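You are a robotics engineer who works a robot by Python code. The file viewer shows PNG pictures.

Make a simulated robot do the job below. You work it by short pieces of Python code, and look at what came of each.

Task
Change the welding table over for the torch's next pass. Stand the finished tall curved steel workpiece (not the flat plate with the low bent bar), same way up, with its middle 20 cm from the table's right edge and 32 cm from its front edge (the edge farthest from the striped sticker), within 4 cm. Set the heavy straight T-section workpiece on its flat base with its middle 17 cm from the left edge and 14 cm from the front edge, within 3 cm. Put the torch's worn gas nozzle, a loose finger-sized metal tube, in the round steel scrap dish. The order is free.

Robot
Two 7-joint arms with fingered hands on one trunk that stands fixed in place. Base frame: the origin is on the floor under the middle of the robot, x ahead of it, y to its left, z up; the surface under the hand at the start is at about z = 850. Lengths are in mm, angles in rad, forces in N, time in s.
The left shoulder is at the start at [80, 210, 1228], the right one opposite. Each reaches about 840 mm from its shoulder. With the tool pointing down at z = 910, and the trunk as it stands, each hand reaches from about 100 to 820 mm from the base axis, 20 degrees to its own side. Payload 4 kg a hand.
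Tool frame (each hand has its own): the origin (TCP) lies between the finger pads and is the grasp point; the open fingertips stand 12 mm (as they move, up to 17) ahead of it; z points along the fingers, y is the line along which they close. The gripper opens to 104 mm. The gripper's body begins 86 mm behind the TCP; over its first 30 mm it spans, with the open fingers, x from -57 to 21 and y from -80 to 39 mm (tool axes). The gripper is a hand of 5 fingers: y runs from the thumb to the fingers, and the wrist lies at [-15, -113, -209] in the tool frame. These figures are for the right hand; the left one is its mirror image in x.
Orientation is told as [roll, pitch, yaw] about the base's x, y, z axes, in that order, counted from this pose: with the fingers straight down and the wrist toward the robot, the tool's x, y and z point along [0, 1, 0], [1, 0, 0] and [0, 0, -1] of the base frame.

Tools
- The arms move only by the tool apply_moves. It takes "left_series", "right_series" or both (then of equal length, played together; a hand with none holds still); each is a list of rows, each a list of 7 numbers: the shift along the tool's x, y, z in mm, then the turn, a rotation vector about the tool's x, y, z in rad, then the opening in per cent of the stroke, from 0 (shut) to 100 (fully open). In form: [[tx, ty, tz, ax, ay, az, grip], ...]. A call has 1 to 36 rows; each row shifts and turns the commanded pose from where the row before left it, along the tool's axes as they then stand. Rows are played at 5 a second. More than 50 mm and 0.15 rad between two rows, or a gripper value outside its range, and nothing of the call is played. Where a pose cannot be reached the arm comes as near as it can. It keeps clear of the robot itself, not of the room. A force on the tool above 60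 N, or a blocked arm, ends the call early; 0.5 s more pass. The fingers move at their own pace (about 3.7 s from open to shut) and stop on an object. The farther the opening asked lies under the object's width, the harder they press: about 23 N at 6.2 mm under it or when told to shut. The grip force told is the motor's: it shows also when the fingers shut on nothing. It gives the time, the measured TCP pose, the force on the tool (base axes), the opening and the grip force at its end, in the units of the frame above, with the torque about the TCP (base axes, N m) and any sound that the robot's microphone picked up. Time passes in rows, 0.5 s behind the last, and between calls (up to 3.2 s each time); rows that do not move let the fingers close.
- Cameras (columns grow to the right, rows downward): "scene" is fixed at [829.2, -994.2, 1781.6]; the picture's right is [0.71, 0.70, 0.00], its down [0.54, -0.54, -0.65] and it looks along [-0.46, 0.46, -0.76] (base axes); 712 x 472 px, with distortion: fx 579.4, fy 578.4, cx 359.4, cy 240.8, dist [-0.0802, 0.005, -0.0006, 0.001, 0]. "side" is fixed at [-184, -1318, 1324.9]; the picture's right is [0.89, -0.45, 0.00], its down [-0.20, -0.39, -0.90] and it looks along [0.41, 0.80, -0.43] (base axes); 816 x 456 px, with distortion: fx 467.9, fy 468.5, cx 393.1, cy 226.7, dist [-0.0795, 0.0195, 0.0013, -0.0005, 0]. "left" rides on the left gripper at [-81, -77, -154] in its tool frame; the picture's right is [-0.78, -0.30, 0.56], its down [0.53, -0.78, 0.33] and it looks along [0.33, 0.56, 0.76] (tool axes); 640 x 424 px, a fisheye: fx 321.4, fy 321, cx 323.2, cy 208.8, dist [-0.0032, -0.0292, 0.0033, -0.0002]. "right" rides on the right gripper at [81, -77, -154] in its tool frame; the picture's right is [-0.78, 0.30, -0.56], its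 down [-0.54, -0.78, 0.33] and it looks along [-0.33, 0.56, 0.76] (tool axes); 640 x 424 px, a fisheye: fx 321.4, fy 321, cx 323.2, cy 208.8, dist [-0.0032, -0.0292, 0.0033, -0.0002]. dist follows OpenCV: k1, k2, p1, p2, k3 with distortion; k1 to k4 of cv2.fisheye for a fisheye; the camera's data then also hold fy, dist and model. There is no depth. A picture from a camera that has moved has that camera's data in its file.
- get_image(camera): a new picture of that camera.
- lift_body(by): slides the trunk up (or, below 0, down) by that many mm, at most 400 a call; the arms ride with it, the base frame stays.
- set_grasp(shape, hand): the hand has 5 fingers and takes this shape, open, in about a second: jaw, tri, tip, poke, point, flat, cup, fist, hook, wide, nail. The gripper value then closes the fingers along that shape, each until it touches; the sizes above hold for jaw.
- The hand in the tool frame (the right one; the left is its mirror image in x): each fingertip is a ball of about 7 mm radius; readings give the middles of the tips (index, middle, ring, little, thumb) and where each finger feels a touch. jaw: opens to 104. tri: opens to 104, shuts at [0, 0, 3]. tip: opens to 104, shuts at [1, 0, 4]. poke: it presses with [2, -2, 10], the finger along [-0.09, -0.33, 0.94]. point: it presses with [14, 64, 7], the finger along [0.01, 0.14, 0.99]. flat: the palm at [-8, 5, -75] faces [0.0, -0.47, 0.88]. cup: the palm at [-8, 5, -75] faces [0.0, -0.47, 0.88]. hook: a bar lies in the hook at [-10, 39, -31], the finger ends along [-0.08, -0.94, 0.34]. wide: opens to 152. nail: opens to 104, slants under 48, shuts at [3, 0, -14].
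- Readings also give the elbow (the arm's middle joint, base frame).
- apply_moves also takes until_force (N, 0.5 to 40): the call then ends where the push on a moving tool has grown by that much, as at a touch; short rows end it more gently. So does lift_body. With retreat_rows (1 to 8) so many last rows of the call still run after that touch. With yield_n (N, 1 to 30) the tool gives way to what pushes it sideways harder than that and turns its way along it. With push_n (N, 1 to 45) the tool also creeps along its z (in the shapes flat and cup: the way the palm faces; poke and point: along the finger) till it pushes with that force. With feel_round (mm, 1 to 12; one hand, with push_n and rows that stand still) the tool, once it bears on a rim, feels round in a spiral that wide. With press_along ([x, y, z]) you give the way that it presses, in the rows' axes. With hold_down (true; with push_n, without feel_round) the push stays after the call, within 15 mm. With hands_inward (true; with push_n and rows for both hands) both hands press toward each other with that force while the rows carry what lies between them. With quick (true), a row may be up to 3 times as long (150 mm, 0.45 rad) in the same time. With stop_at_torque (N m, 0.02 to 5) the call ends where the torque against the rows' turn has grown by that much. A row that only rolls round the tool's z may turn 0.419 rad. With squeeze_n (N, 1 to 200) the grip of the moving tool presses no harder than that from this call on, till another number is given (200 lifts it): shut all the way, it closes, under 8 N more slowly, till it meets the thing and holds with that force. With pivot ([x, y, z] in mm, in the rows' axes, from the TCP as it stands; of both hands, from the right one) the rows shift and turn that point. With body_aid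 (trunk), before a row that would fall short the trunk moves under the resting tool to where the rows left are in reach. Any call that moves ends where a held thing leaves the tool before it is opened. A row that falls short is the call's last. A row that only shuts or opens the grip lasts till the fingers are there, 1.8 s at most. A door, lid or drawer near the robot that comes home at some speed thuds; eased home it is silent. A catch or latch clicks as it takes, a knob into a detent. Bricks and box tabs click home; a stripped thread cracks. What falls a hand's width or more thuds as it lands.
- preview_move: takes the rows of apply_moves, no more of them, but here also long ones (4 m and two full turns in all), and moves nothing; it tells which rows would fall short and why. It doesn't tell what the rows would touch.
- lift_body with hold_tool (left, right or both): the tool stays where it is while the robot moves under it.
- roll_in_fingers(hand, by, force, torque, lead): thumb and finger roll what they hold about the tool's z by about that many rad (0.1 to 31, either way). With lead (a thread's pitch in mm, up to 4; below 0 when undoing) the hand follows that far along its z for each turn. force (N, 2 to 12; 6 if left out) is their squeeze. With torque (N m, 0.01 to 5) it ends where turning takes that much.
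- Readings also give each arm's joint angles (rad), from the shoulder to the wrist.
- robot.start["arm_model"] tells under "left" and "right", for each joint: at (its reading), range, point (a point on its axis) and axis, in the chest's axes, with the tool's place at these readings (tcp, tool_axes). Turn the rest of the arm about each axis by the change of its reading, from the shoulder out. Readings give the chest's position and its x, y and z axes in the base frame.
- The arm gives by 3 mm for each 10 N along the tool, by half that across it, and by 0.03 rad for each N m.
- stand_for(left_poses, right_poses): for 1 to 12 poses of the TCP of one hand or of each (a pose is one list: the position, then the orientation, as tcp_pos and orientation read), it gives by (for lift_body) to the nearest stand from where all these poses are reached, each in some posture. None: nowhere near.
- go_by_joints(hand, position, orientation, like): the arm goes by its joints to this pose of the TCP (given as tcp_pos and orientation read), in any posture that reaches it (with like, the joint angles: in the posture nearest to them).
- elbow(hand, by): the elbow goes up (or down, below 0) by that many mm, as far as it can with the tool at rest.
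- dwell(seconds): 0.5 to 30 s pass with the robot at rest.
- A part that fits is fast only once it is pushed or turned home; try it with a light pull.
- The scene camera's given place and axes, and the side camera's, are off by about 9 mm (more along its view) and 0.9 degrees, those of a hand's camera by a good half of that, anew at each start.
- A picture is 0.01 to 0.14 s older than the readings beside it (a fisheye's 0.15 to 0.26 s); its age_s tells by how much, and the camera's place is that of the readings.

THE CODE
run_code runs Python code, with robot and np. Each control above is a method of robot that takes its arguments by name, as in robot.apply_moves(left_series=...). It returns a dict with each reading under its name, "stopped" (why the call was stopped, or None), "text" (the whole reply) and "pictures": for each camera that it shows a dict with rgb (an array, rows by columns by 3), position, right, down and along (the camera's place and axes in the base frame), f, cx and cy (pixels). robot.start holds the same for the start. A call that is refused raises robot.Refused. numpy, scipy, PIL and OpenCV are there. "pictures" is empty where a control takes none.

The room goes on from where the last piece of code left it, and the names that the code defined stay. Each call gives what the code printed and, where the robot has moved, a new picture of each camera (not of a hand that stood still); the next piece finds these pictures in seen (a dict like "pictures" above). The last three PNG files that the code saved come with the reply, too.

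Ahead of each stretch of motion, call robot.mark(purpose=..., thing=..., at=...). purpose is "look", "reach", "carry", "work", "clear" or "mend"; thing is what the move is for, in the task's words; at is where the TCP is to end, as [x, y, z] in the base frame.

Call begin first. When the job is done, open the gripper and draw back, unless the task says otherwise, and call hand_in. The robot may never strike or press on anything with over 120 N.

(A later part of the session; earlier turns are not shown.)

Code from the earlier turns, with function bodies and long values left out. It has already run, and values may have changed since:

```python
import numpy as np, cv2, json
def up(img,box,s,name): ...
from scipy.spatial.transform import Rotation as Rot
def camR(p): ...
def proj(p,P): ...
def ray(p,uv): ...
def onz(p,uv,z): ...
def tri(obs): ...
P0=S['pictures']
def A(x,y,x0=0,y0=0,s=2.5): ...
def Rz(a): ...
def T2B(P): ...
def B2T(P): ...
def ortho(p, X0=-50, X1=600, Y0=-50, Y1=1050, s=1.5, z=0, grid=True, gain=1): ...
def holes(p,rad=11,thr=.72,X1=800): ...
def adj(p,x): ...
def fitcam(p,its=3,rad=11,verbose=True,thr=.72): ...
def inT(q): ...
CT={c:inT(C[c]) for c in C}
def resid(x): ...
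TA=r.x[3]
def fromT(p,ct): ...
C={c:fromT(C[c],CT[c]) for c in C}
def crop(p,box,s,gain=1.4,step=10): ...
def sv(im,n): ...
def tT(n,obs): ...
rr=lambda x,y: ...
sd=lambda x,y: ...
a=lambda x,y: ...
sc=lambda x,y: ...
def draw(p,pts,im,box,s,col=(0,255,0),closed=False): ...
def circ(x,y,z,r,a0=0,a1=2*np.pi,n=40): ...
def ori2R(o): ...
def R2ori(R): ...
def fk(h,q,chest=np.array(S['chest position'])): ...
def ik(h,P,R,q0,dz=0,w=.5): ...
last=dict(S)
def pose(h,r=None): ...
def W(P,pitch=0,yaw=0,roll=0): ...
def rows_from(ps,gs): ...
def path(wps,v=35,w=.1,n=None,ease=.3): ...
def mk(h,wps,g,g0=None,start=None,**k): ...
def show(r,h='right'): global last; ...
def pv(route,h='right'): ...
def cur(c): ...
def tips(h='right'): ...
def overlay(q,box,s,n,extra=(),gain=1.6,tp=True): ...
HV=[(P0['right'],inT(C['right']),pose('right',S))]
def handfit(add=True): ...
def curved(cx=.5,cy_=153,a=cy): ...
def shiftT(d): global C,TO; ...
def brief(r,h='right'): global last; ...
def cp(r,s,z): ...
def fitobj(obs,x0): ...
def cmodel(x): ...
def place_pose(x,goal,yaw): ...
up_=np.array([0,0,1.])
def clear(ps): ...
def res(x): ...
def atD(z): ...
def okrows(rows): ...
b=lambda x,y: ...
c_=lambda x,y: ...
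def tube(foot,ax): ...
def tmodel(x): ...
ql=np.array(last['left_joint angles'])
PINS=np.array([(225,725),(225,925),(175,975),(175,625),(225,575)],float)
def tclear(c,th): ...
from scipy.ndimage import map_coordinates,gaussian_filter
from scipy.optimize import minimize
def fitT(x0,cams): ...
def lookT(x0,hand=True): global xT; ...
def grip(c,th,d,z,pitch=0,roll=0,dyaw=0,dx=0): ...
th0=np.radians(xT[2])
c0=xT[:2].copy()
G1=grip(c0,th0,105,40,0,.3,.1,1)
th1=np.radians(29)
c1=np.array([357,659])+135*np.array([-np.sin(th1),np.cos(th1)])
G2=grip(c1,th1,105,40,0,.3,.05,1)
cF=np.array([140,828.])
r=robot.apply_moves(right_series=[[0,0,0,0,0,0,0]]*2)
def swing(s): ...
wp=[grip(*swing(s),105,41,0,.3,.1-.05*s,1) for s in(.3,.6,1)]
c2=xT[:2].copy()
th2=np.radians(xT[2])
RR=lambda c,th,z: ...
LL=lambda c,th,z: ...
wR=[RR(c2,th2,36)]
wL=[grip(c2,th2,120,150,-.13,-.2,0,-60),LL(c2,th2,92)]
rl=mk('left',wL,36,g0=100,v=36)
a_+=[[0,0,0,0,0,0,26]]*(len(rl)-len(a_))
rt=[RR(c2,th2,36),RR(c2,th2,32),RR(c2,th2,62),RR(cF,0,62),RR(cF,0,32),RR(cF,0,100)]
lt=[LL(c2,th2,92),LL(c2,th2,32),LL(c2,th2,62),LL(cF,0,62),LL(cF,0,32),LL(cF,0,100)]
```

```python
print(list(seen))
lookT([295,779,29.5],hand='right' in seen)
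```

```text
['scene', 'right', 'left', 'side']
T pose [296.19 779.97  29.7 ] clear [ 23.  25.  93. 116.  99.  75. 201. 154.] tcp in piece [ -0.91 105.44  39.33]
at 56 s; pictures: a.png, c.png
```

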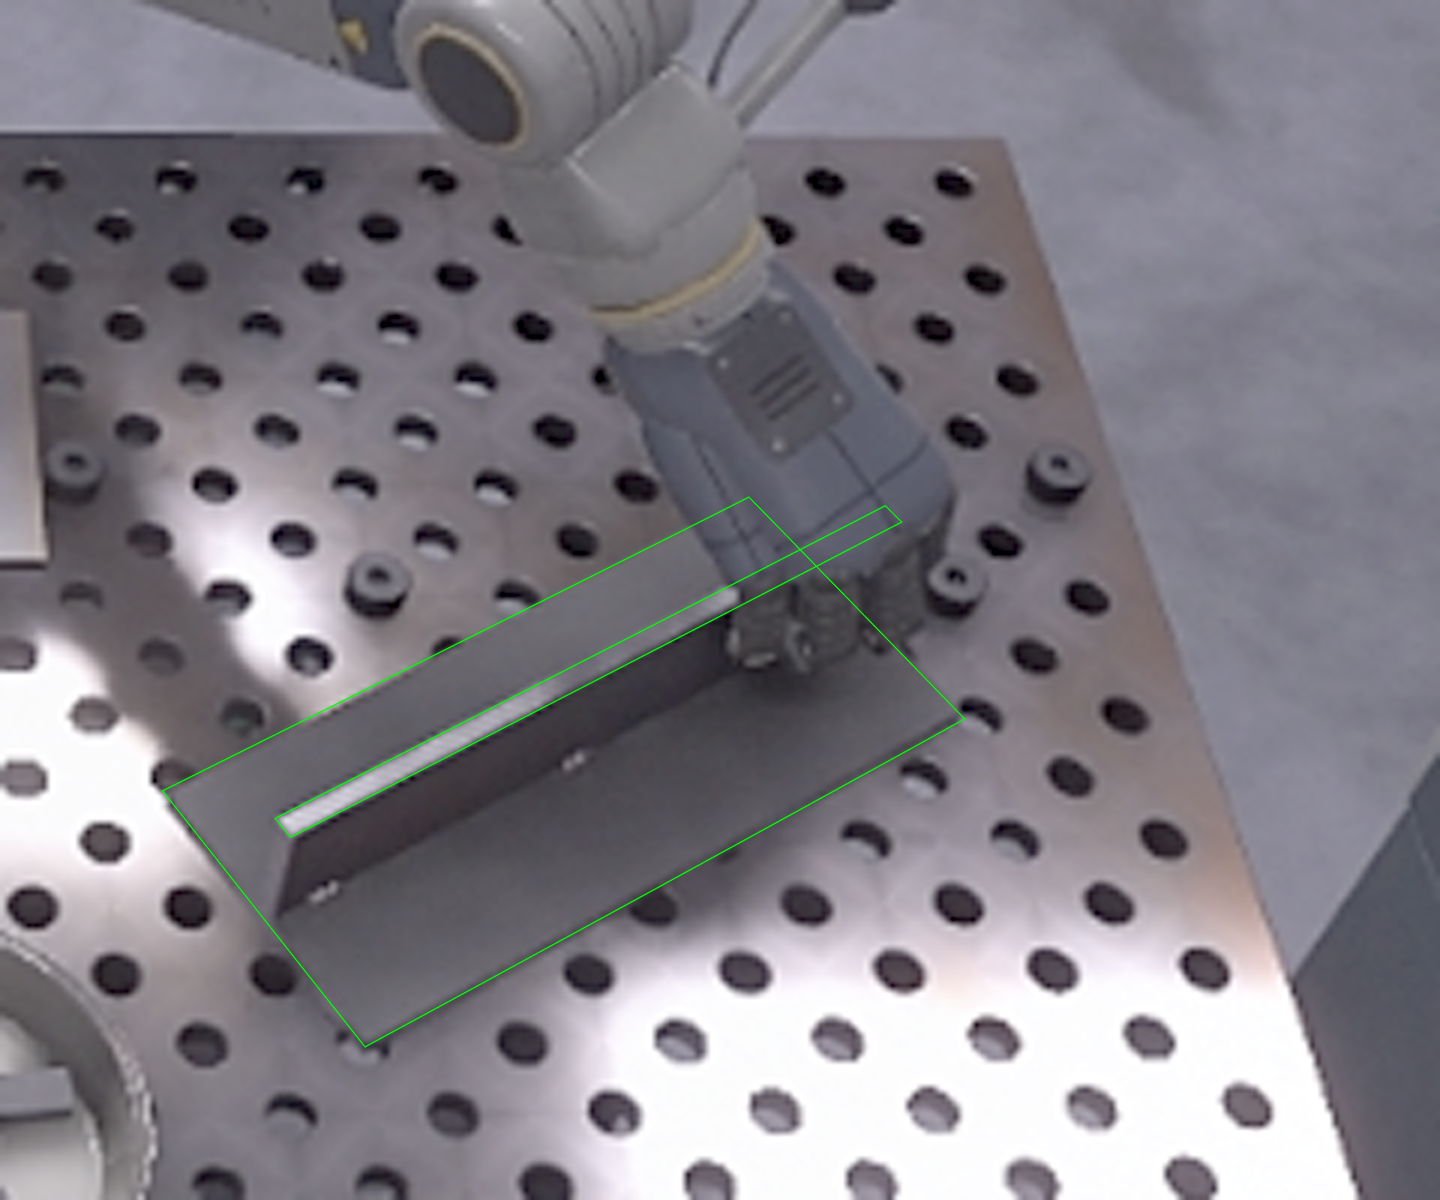

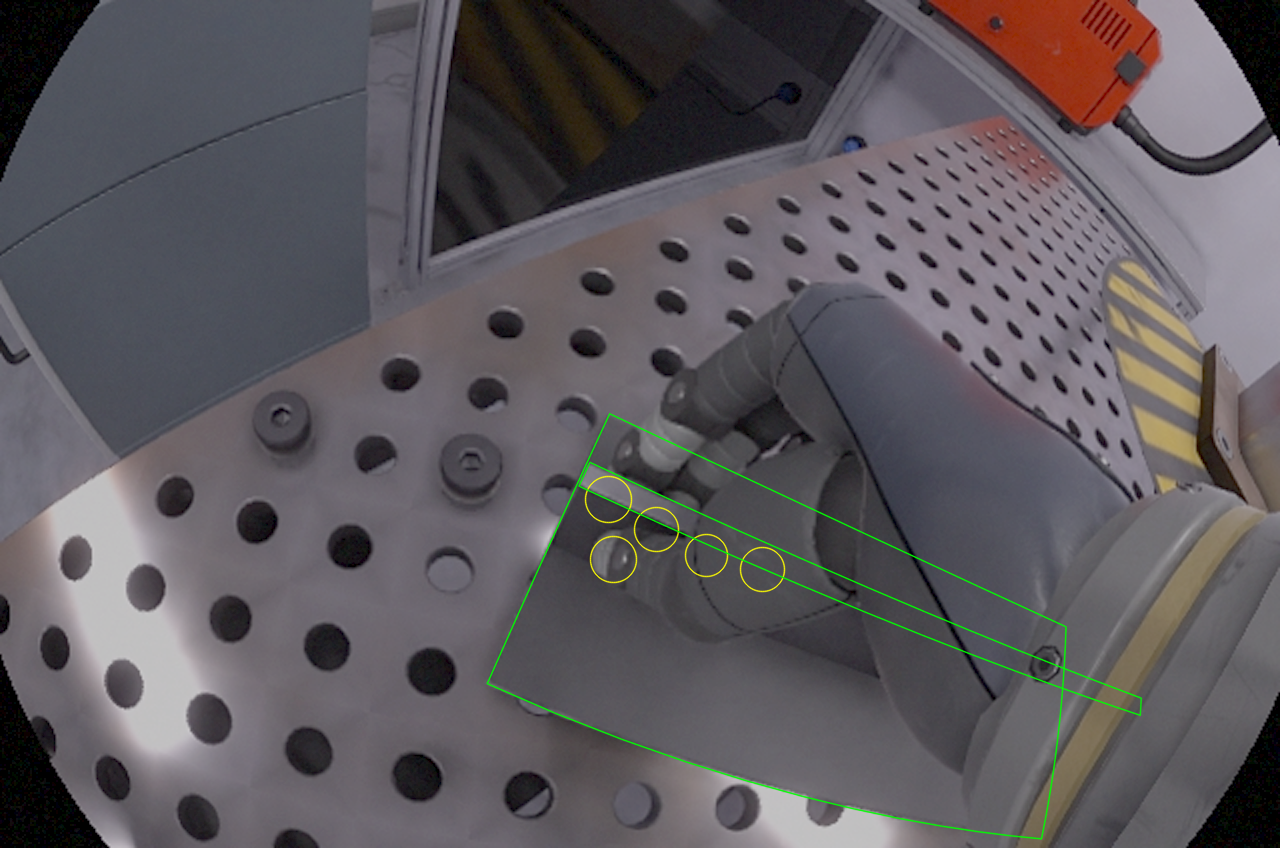

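```python
c2=xT[:2].copy();th2=np.radians(xT[2])
RR=lambda c,th,z:grip(c,th,-90,z,0,.2,.04,.5)
LL=lambda c,th,z:grip(c,th,90,z,-.12,-.25,-.04,0)
def both(r):
    global last
    last={**last,**r};print('t',r['time'],'stopped',r['stopped'],'chest',r['chest position'])
    for h in('right','left'):
        print(h,B2T(pose(h)[0]),(np.array(last[h+'_orientation'])-[0,0,TA]).round(3).tolist(),'F',np.array(last[h+'_wrist_force'])@Rz(TA),'M',np.array(last[h+'_torque'])@Rz(TA),'elbow',B2T(last[h+'_elbow']),'w',r[h+'_gripper_width'],r[h+'_grip_force'],'touch',r.get(h+'_touch'),'q',r[h+'_joint angles'])
    print([l for l in r['text'].split('\n') if not l.startswith(('left','right','chest','time','trunk'))])
rl=mk('left',[grip(c2,th2,125,150,-.1,-.2,0,-60),LL(c2,th2,88)],36,g0=100,v=36)
a_=[[0,0,0,0,0,0,28]]*6+mk('right',[RR(c2,th2,31)],28,n=len(rl)-6)
t=robot.preview_move(right_series=a_,left_series=rl)['text'];print(len(rl),okrows(rl),okrows(a_),t.split('\n')[0])
if t.startswith('every'):
    robot.mark(purpose='reach',thing='heavy straight T-section workpiece',at=LL(c2,th2,31)[0].tolist())
    both(robot.apply_moves(right_series=a_,left_series=rl))
    print(B2T(RR(c2,th2,31)[0]),B2T(LL(c2,th2,88)[0]))
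```

```text
19 True True every row is in reach
t 61.2 stopped None chest [2.0, -2.2, 1228.0]
right [337.95 700.56  32.63] [0.199, 0.001, 0.556] F [ 0.21 -0.21 -0.3 ] M [-0.04 -0.02  0.02] elbow [ -3.62 537.4  116.03] w 27.6 0.0 touch None q [0.579, 0.578, 0.009, 1.335, 0.368, -1.351, -0.264]
left [251.24 856.84  86.03] [-0.243, -0.12, 0.475] F [ 0.5  -0.21 -0.8 ] M [ 0.02 -0.01  0.01] elbow [-177.17  727.34  262.23] w 37.9 0.1 touch None q [-1.0, 1.196, 1.054, 0.677, -0.78, -0.784, 0.11]
[]
[341.22 702.05  31.  ] [251.59 858.15  88.  ]
at 61 s; pictures: scene, right, left, side
```

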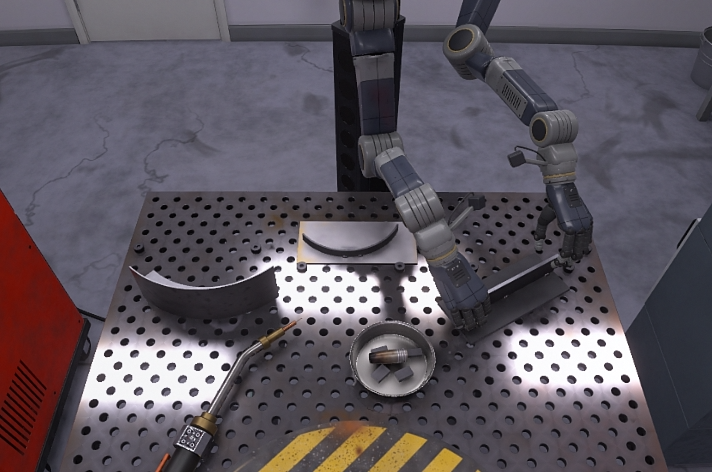

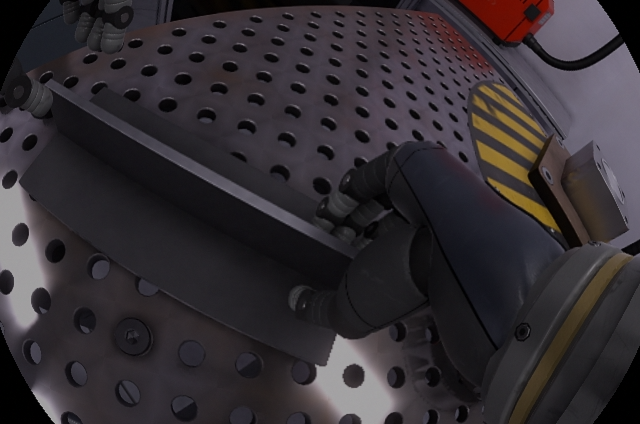

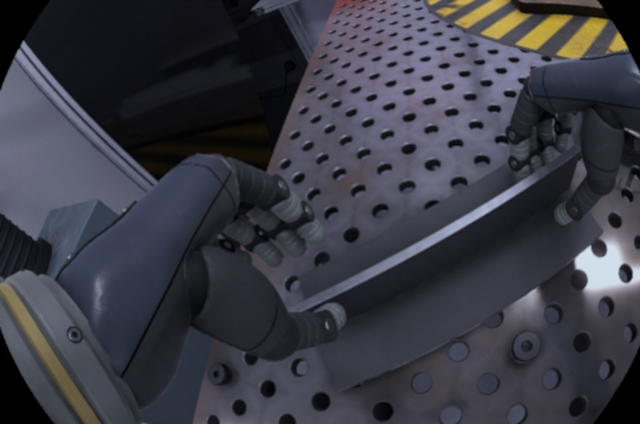

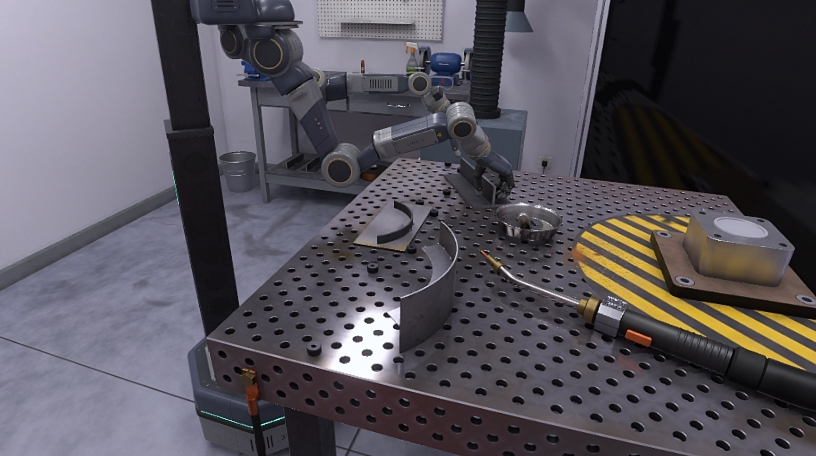

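```python
rl=mk('left',[LL(c2,th2,31)],27,g0=36,v=16);a_=mk('right',[RR(c2,th2,31)],28,n=len(rl))
r=robot.apply_moves(right_series=a_,left_series=rl);both(r)
assert not r['stopped'] and np.linalg.norm(pose('left')[0]-LL(c2,th2,31)[0])<5
Z=[[0,0,0,0,0,0,0]]
r=robot.apply_moves(right_series=Z*3,left_series=Z*3);both(r)
assert not r['stopped']
grip0={h:pose(h) for h in('left','right')}
robot.mark(purpose='carry',thing='heavy straight T-section workpiece',at=RR(cF,0,31)[0].tolist())
r=robot.apply_moves(**{h+'_series':mk(h,[(pose(h)[0]+14*up_,pose(h)[1])],0,n=5) for h in('left','right')});both(r)
```

```text
t 62.8 stopped None chest [2.0, -2.1, 1228.0]
right [342.25 703.05  30.93] [0.199, 0.001, 0.554] F [-0.14  0.42 -0.3 ] M [ 0.01 -0.01  0.01] elbow [  2.04 537.13 115.43] w 27.6 0.0 touch None q [0.576, 0.586, 0.009, 1.316, 0.368, -1.342, -0.265]
left [250.81 858.68  33.83] [-0.253, -0.12, 0.475] F [ 0.07 -0.07 -0.2 ] M [-0.05  0.01  0.04] elbow [-184.42  740.9   242.03] w 27.9 0.0 touch None q [-0.949, 1.131, 1.051, 0.569, -0.754, -0.658, 0.134]
[]
t 64.8 stopped None chest [2.3, -2.5, 1227.9]
right [341.76 702.69  29.83] [0.198, 0.003, 0.557] F [ 1.21 -1.76  0.9 ] M [ 0.   -0.07  0.06] elbow [  2.04 537.13 115.43] w 0.8 22.6 touch [[6.7, 2.5, 2.6], [-11.4, 1.4, 4.1], [-27.0, 1.4, 0.4], None, [0.5, -5.3, 3.1]] q [0.578, 0.586, 0.007, 1.316, 0.37, -1.34, -0.269]
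left [250.67 858.68  33.33] [-0.251, -0.12, 0.472] F [-1.98  0.99  0.1 ] M [ 0.03 -0.06 -0.11] elbow [-184.42  740.9   242.03] w 0.3 23.3 touch [[-5.5, 1.0, 3.8], [10.7, -0.2, 2.2], [28.0, -1.4, 1.7], None, [0.1, -5.7, 2.6]] q [-0.949, 1.129, 1.051, 0.571, -0.75, -0.66, 0.129]
[]
t 67.1 stopped None chest [6.2, -4.4, 1228.0]
right [342.54 703.47  44.53] [0.206, 0.006, 0.556] F [ -0.85  -0.14 -11.6 ] M [0.1  0.03 0.22] elbow [  4.99 542.51 121.43] w 0.0 23.0 touch [[2.8, 1.7, 2.3], [-10.9, 0.7, 4.3], [-29.0, 1.7, 1.3], None, [-1.8, -5.1, 2.8]] q [0.576, 0.602, 0.009, 1.347, 0.37, -1.386, -0.248]
left [252.58 859.18  46.53] [-0.251, -0.118, 0.477] F [  1.27   0.   -12.3 ] M [ 0.01 -0.01 -0.11] elbow [-183.2   734.18  250.03] w 0.1 22.6 touch [[-5.6, 1.2, 4.2], [9.7, 0.0, 1.9], [27.3, -0.9, 1.0], None, [0.2, -5.6, 3.3]] q [-0.977, 1.148, 1.077, 0.62, -0.764, -0.696, 0.112]
[]
at 67 s; pictures: scene, right, left, side
```

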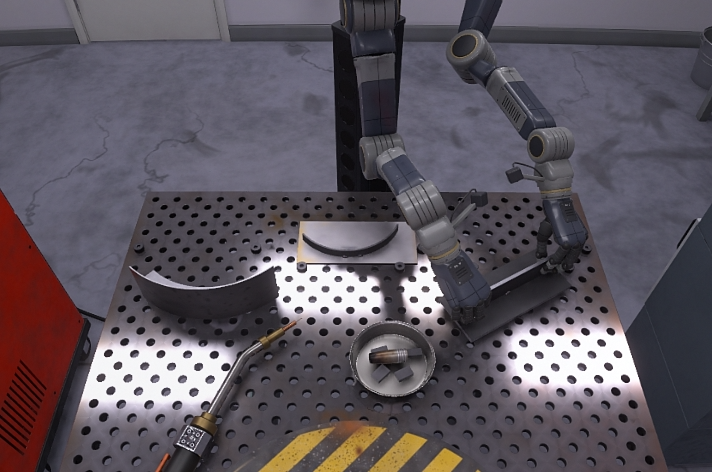

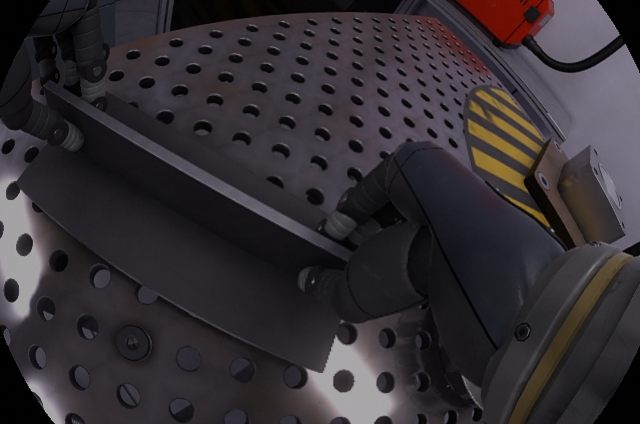

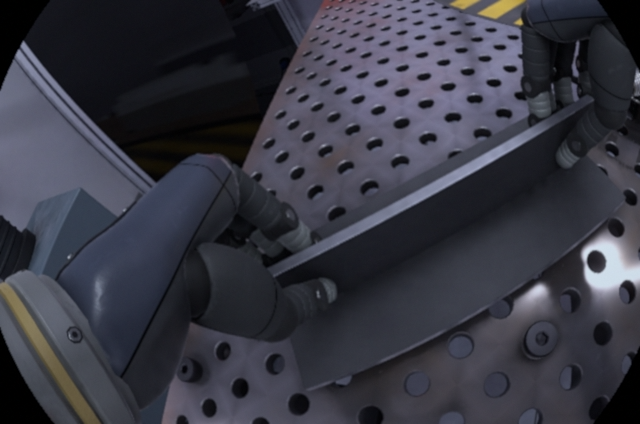

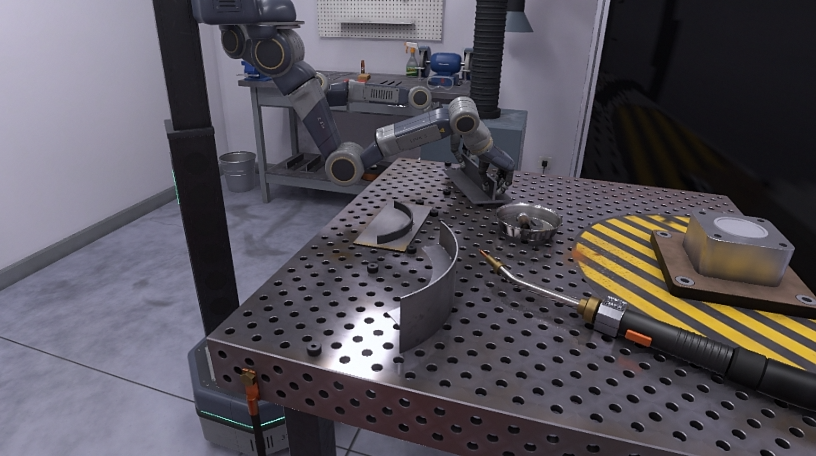

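```python
def handcam(h):
    p=seen[h]
    p0,ct=(HV[-1][0],HV[-1][1]) if h=='right' else (P0['left'],CT['left'])
    k=fromT(p0,ct);dR=camR(k)@camR(p0).T;dp=camR(p0)@(k['position']-p0['position'])
    g=dict(p);g['position']=p['position']+dp@camR(p);g['right'],g['down'],g['along']=dR@camR(p)
    return fitcam(g,2,7,True)
def fit6(x0,cams):
    E=[];Nn=[]
    for hw,z in((4,58),(55,8)):
        for s in(-1,1):
            for y in np.linspace(-120,120,30): E.append((s*hw,y,z));Nn.append((s,0,0))
            for x in np.linspace(-hw*.8,hw*.8,14): E.append((x,s*125,z));Nn.append((0,s,0))
    E=np.array(E,float);Nn=np.array(Nn,float);web=E[:,2]>50
    x=np.array(x0,float)
    for sg in(2,1.2,.7):
        G=[gaussian_filter(np.log(cv2.cvtColor(c['rgb'],cv2.COLOR_RGB2GRAY)+15.),sg*(1 if c['model']=='fisheye' else .6)) for c in cams]
        def f(x):
            R=Rot.from_euler('xyz',x[3:],degrees=True).as_matrix();o=x[:3];s=0
            for c,g in zip(cams,G):
                a=proj(c,T2B((E-Nn*1.2*sg)@R.T+o));b=proj(c,T2B((E+Nn*1.2*sg)@R.T+o))
                d=map_coordinates(g,a[:,::-1].T,order=1,mode='nearest')-map_coordinates(g,b[:,::-1].T,order=1,mode='nearest')
                s+=d[web].sum()+np.minimum(np.abs(d[~web]),.3).sum()
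            return -s
        r=minimize(f,x,method='Nelder-Mead',options=dict(maxfev=700,initial_simplex=x+np.vstack([np.zeros(6),np.diag([2,2,2,1.5,1,1])*sg])));x=r.x
    return x,r.fun
qr,qlc=handcam('right'),handcam('left');cams=[cur('scene'),qr,qlc]
fits=[fit6([297,780.5,z,0,0,29.7],cams) for z in(2,12)];print(fits)
x6=min(fits,key=lambda a:a[1])[0]
m=tmodel(np.r_[x6[:3],np.radians(x6[3:])])+[circ(*pp,14,11) for pp in PINS[:3]]
overlay(cams[0],(420,230,610,360),7,'a',m,tp=False);overlay(qr,(0,50,400,400),3,'b',m,gain=1.9,tp=False);overlay(qlc,(160,60,640,424),3,'c',m,gain=1.6,tp=False)
```

```text
89 holes; med err 0.04 [-2.22 -1.09  2.4 ] [ 0.27 -0.17  0.28]
96 holes; med err 0.18 [ 0.37 -1.97  0.27] [ 0.16 -0.04 -0.07]
[(array([295.6 , 778.85,  12.66,   0.86,   1.97,  30.17]), np.float64(-134.3142198746532)), (array([295.6 , 778.85,  12.66,   0.86,   1.97,  30.17]), np.float64(-134.31405536144254))]
at 67 s; pictures: a.png, b.png, c.png
```

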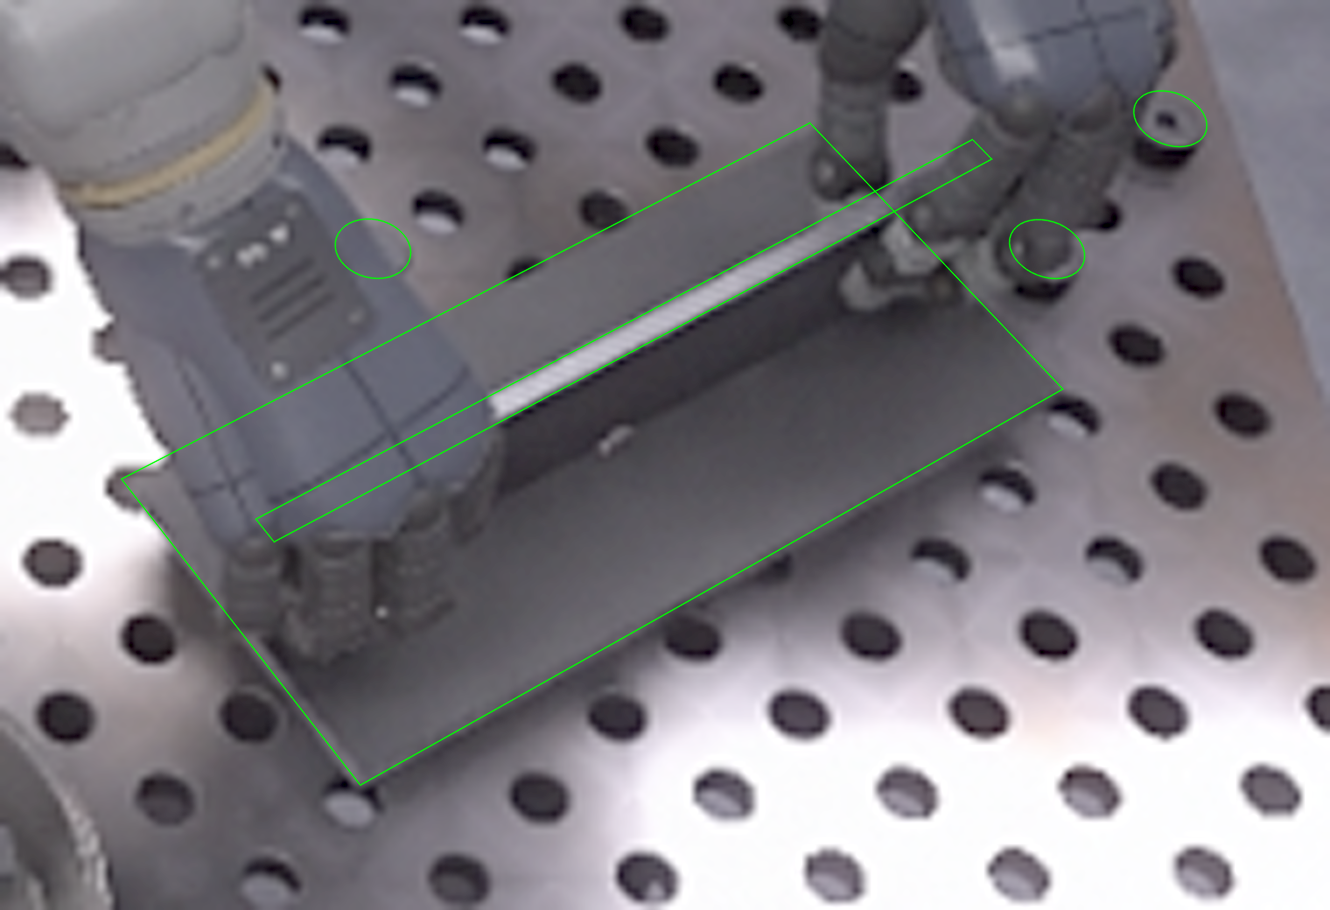

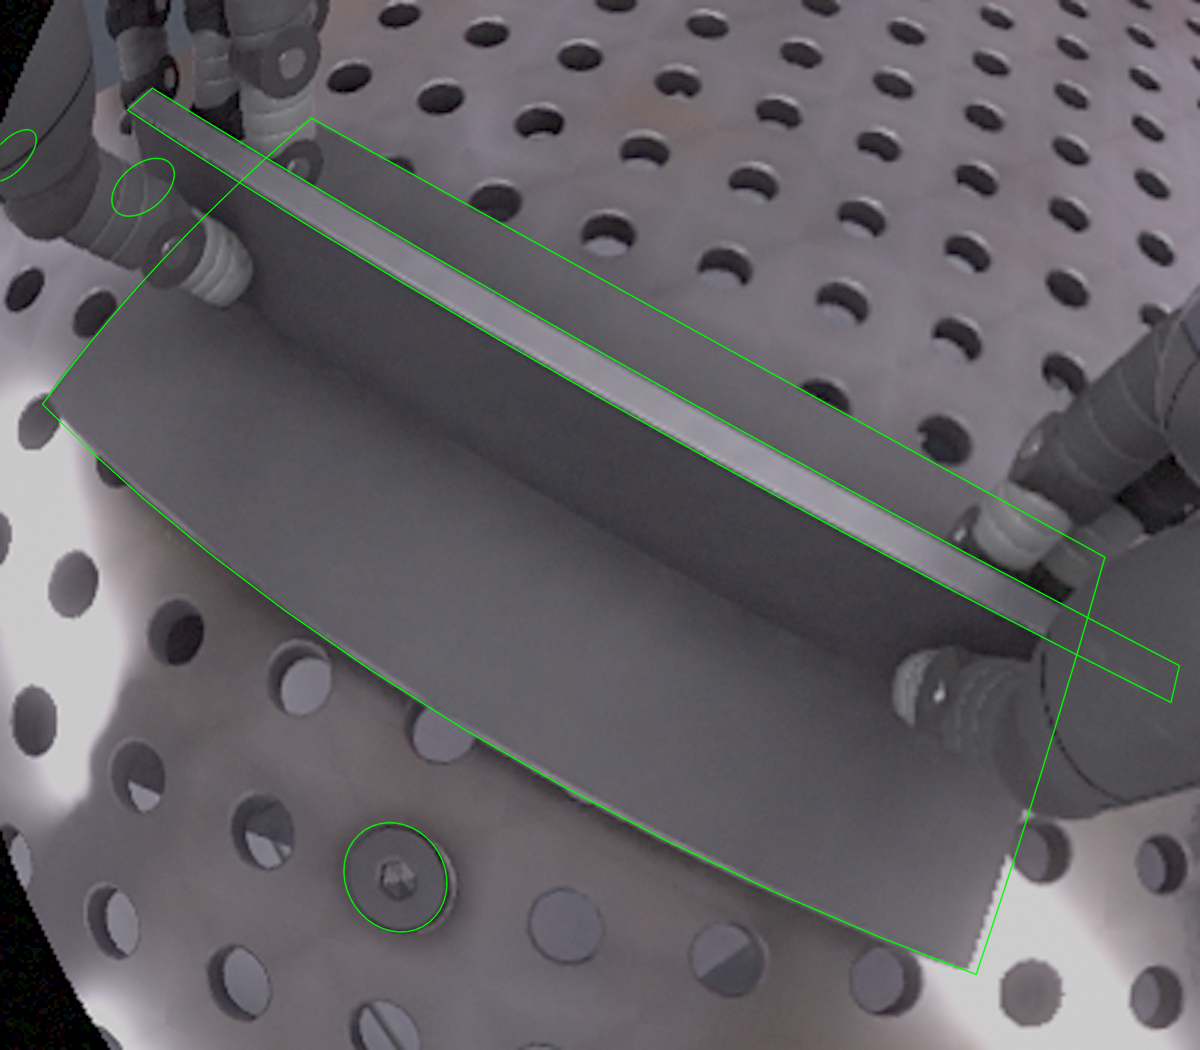

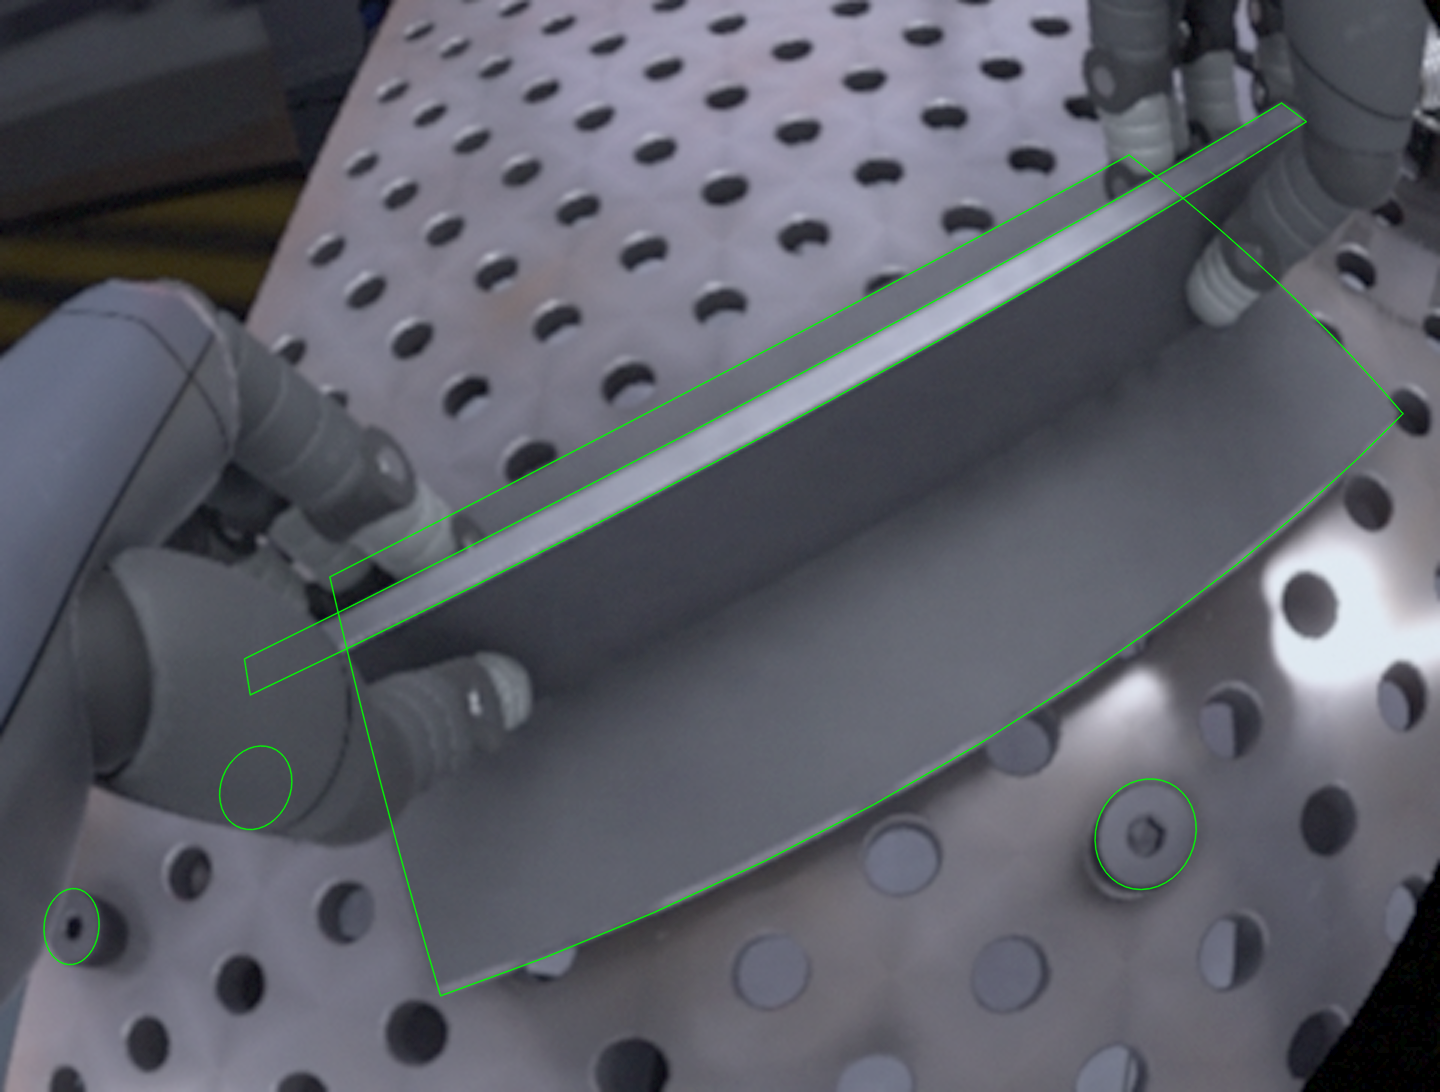

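```python
def rigid(x6,goals,n,ease=.35):
    f=lambda x:(T2B(x[:3]),Rz(TA)@Rot.from_euler('xyz',x[3:],degrees=True).as_matrix())
    ps=path([f(x6)]+[f(np.array(g,float)) for g in goals],n=n,ease=ease,v=20,w=.2);p0,R0_=ps[0];out={}
    for h in('left','right'):
        p,R=pose(h);out[h+'_series']=rows_from([(a+b@R0_.T@(p-p0),b@R0_.T@R) for a,b in ps],[0]*n)
    return out,ps
rows,ps=rigid(x6,[(286,784,29,0,1.5,29.5),(205,814,33,0,1,17),(150,826,29,0,.5,3),(140,828,20,0,.5,0)],22)
for a,b in ps:
    c=B2T(a);th=Rot.from_matrix(Rz(TA).T@b).as_euler('xyz')[2];print(c.round(),round(np.degrees(th)),tclear(c,th).min().round(),end=' | ')
t=robot.preview_move(**rows)['text'];print(t.split('\n')[0])
if t.startswith('every'): both(robot.apply_moves(**rows))
```

```text
[296. 779.  13.] 30 22.0 | [295. 779.  13.] 30 22.0 | [294. 780.  16.] 30 21.0 | [293. 781.  20.] 30 20.0 | [290. 782.  26.] 30 19.0 | [286. 784.  29.] 29 16.0 | [280. 787.  30.] 29 11.0 | [272. 790.  31.] 28 5.0 | [261. 795.  32.] 26 -4.0 | [249. 800.  32.] 25 -13.0 | [236. 804.  33.] 23 -25.0 | [223. 809.  33.] 20 -39.0 | [211. 812.  33.] 18 -48.0 | [199. 816.  33.] 16 -42.0 | [186. 819.  33.] 13 -36.0 | [174. 821.  32.] 10 -32.0 | [164. 823.  31.] 7 -17.0 | [155. 825.  30.] 5 -5.0 | [149. 826.  29.] 3 5.0 | [145. 827.  26.] 2 11.0 | [142. 828.  23.] 1 11.0 | [141. 828.  21.] 0 11.0 | [140. 828.  20.] 0 11.0 | every row is in reach
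t 72.0 stopped None chest [5.8, -1.8, 1229.4]
right [140.78 739.9   53.23] [0.189, -0.02, 0.03] F [ -0.5    2.33 -11.6 ] M [ 0.09 -0.05  0.18] elbow [-143.75  500.51   78.93] w 0.6 23.1 touch [[5.8, 1.4, 2.4], [-11.4, 1.8, 3.3], [-28.5, 1.4, 0.5], None, [0.3, -4.8, 3.4]] q [0.183, 0.058, -0.209, 2.08, -0.33, -1.525, 0.759]
left [140.43 919.72  52.03] [-0.266, -0.146, -0.046] F [  0.43  -1.84 -11.7 ] M [-0.1  -0.01 -0.16] elbow [-195.71  762.86  216.23] w 0.1 22.7 touch [[-4.3, 0.9, 4.4], [10.9, -0.3, 2.0], [27.4, -0.7, 0.0], None, [1.2, -7.4, 3.5]] q [-0.874, 1.018, 1.157, 1.031, -0.112, -1.279, -0.904]
[]
at 72 s; pictures: scene, right, left, side
```

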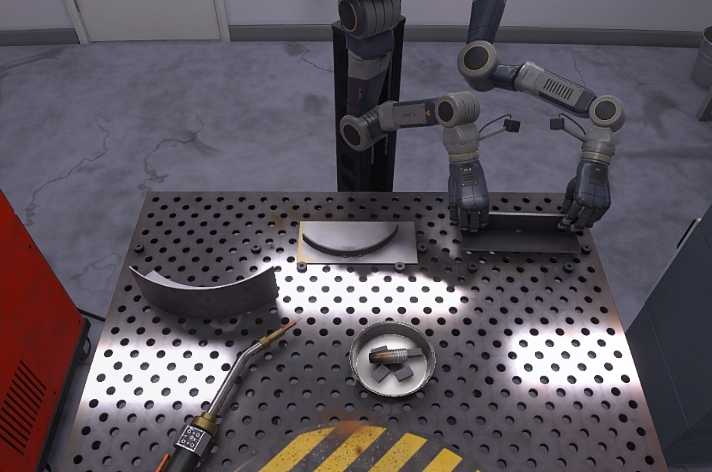

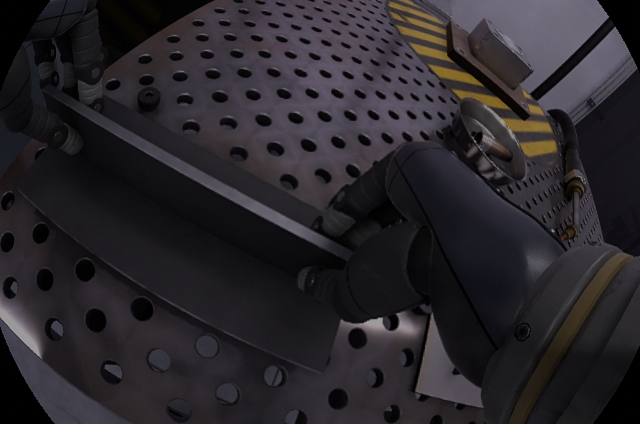

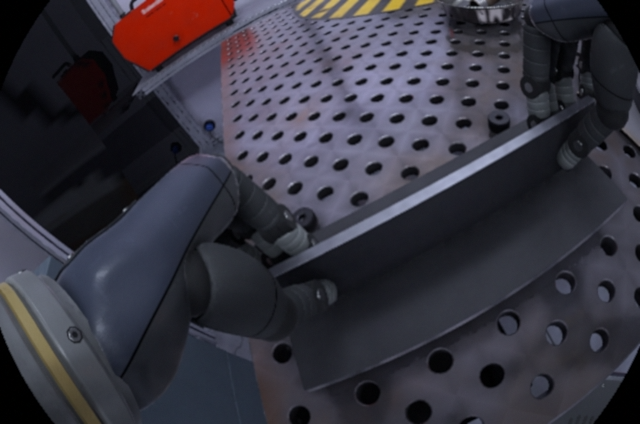

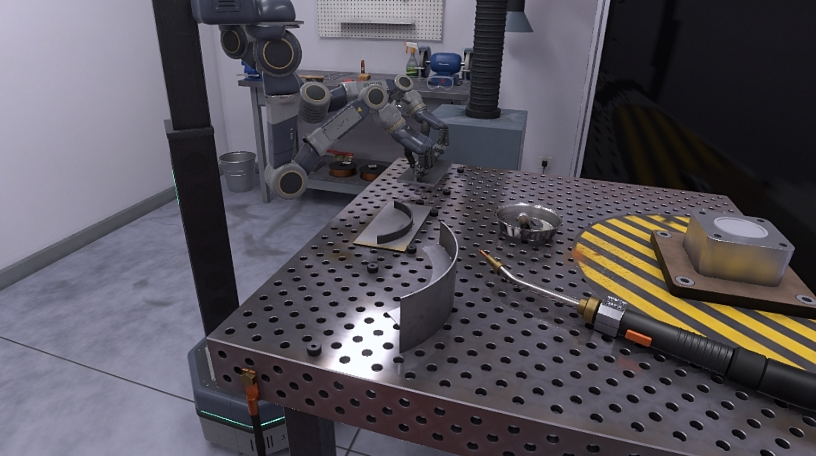

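```python
qr,qlc=handcam('right'),handcam('left');cams=[cur('scene'),qr,qlc]
x6,sc_=fit6([140,829,20,0,.5,0],cams);cl=tclear(x6,np.radians(x6[5]));print(x6,sc_,cl)
assert cl.min()>6 and sc_<-100
dz=x6[2]+4
both(robot.apply_moves(**{h+'_series':mk(h,[(pose(h)[0]-dz*up_,pose(h)[1])],0,n=9) for h in('left','right')},until_force=12))
```

```text
157 holes; med err 0.16 [-1.22 -0.24  0.97] [ 0.38 -0.23  0.15]
148 holes; med err 0.24 [ 1.05 -0.48  2.05] [-0.35  0.27  0.23]
[138.75 830.36  20.24  -1.63   1.39  -0.26] -131.3630289669565 [ 20.72  19.82   8.81  69.19 122.94 224.02  90.55  90.3 ]
t 74.4 stopped stopped in row 9 (left hand): the force on the tool changed by as much as was asked; the commanded pose now lies on the row's line, as far along as the tool got chest [4.6, -1.7, 1227.4]
right [139.73 738.56  31.33] [0.191, -0.023, 0.032] F [ 0.35  1.91 -8.9 ] M [ 0.07 -0.06  0.17] elbow [-158.73  492.69   81.33] w 1.0 22.8 touch [[5.4, 1.8, 3.8], [-10.7, 1.2, 3.6], [-28.0, 1.4, 0.5], None, [-1.0, -4.4, 2.5]] q [0.185, 0.003, -0.204, 2.039, -0.337, -1.431, 0.782]
left [140.   918.73  34.43] [-0.263, -0.146, -0.046] F [ 0.08 -2.47 -7.2 ] M [ 0.04 -0.04 -0.15] elbow [-202.51  764.4   205.73] w 0.1 22.6 touch [[-3.9, 0.2, 4.4], [11.5, -1.4, 1.3], [27.0, -1.6, 0.2], None, [0.6, -7.5, 3.7]] q [-0.867, 0.99, 1.157, 1.004, -0.087, -1.243, -0.922]
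["stopped in row 9 (left hand): the force on the tool changed by as much as was asked; the commanded pose now lies on the row's line, as far along as the tool got"]
at 74 s; pictures: scene, right, left, side
```

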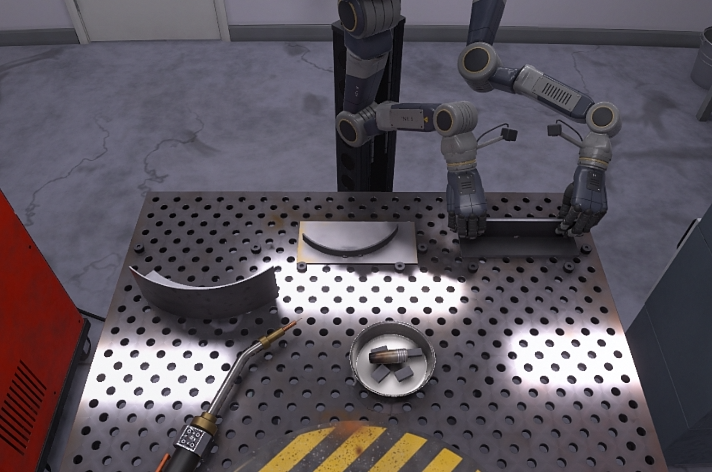

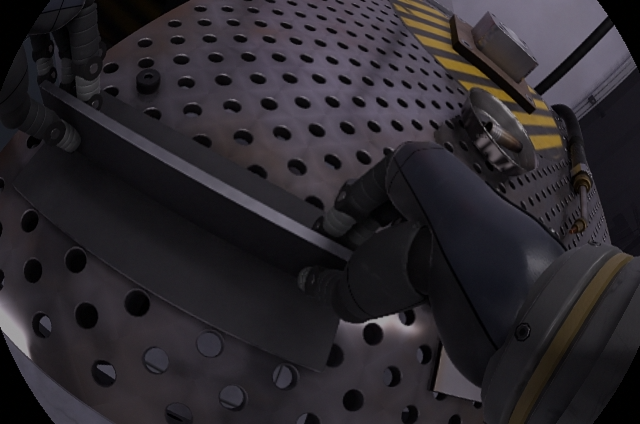

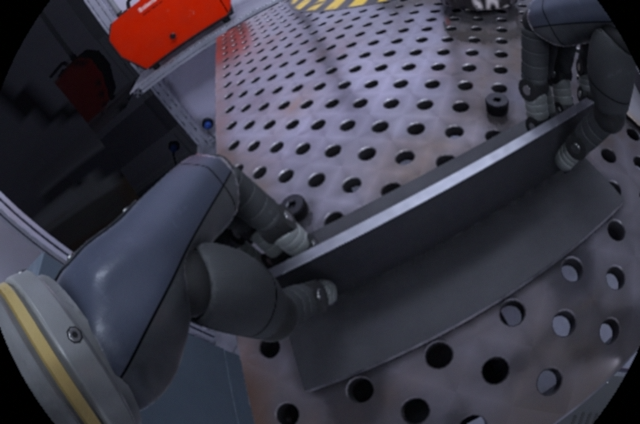

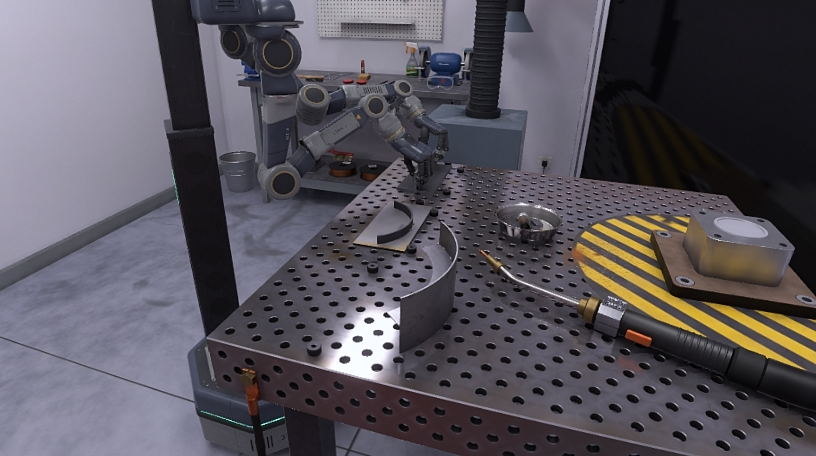

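```python
ends={'right':W((140,715,175),-.15,.03,.19),'left':W((110,935,175),-.2,-.04,-.26)}
rows={}
for h in ends:
    p,R=pose(h);s=(p-2*up_,R)
    rows[h+'_series']=rows_from([(p,R),s],[0])+[[0,0,0,0,0,0,30]]+mk(h,[(p+55*up_,R),ends[h]],100,g0=30,start=s,n=11)
t=robot.preview_move(**rows)['text'];print(t.split('\n')[0])
if t.startswith('every'):
    robot.mark(purpose='clear',thing='heavy straight T-section workpiece',at=ends['right'][0].tolist())
    both(robot.apply_moves(**rows))
```

```text
every row is in reach
t 79.2 stopped None chest [2.9, -0.5, 1227.1]
right [140.28 715.01 172.93] [0.191, -0.146, 0.026] F [0.99 0.29 0.1 ] M [0.01 0.   0.03] elbow [-80.51 548.6   88.13] w 97.5 0.1 touch None q [0.175, 0.323, -0.208, 2.309, -0.377, -1.89, 0.602]
left [108.5  935.7  174.33] [-0.263, -0.199, -0.041] F [0.14 0.   0.2 ] M [-0.01 -0.    0.  ] elbow [-175.42  762.56  244.63] w 97.8 0.0 touch None q [-0.876, 1.14, 1.073, 1.297, -0.15, -1.581, -0.84]
[]
at 80 s; pictures: scene, right, left, side
```

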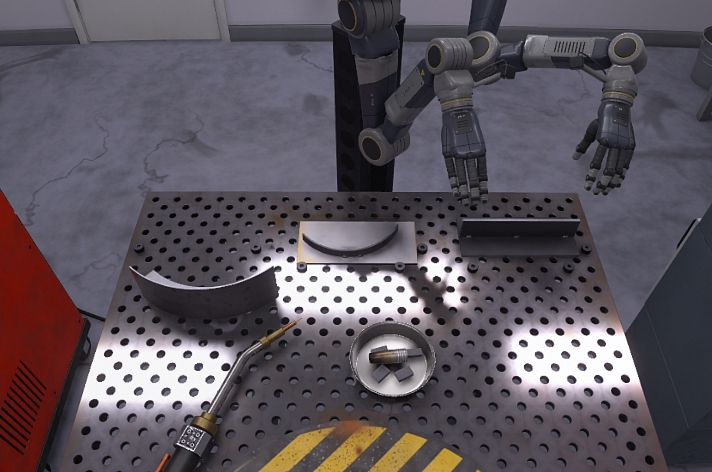

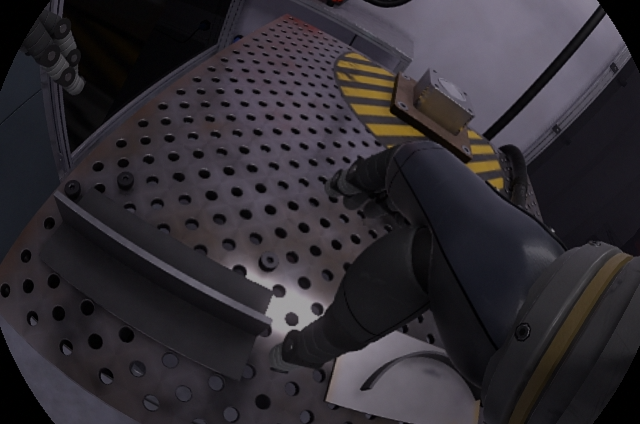

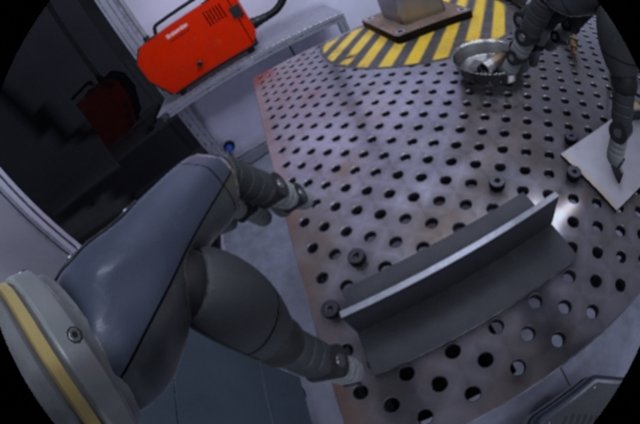

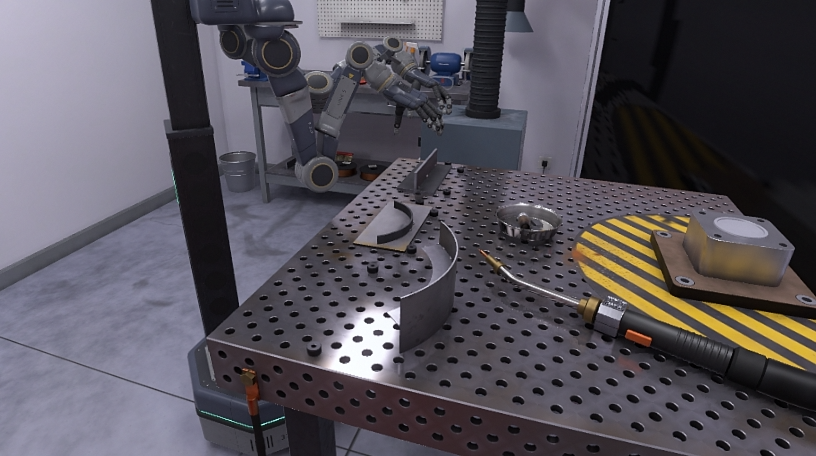

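```python
cams=[cur('scene'),handcam('right'),handcam('left')]
x6,sc_=fit6([139,830,0,0,0,0],cams);print('T: from front %.0f, from left %.0f'%(x6[0],1000-x6[1]),x6)
m=tmodel(np.r_[x6[:3],np.radians(x6[3:])])+[cmodel(np.array([320,200,0,0,0,.02]))[i] for i in(0,3)]+[circ(450,550,40,76)]
overlay(cams[0],(100,180,630,430),3,'a',m,tp=False)
sv(np.hstack([crop(C['scene'],(340,310,445,405),7),crop(cams[0],(340,310,445,405),7)]),'b')
sv(cv2.resize(cv2.absdiff(cams[0]['rgb'],C['scene']['rgb']),None,fx=2,fy=2),'c')
```

```text
153 holes; med err 0.15 [-2.14 -0.62  0.79] [ 0.32 -0.18  0.02]
212 holes; med err 0.24 [ 1.72 -1.61  0.14] [0.04 0.16 0.07]
T: from front 139, from left 169 [138.72 830.88   0.83   0.08   0.16   0.15]
at 80 s; pictures: a.png, b.png, c.png
```

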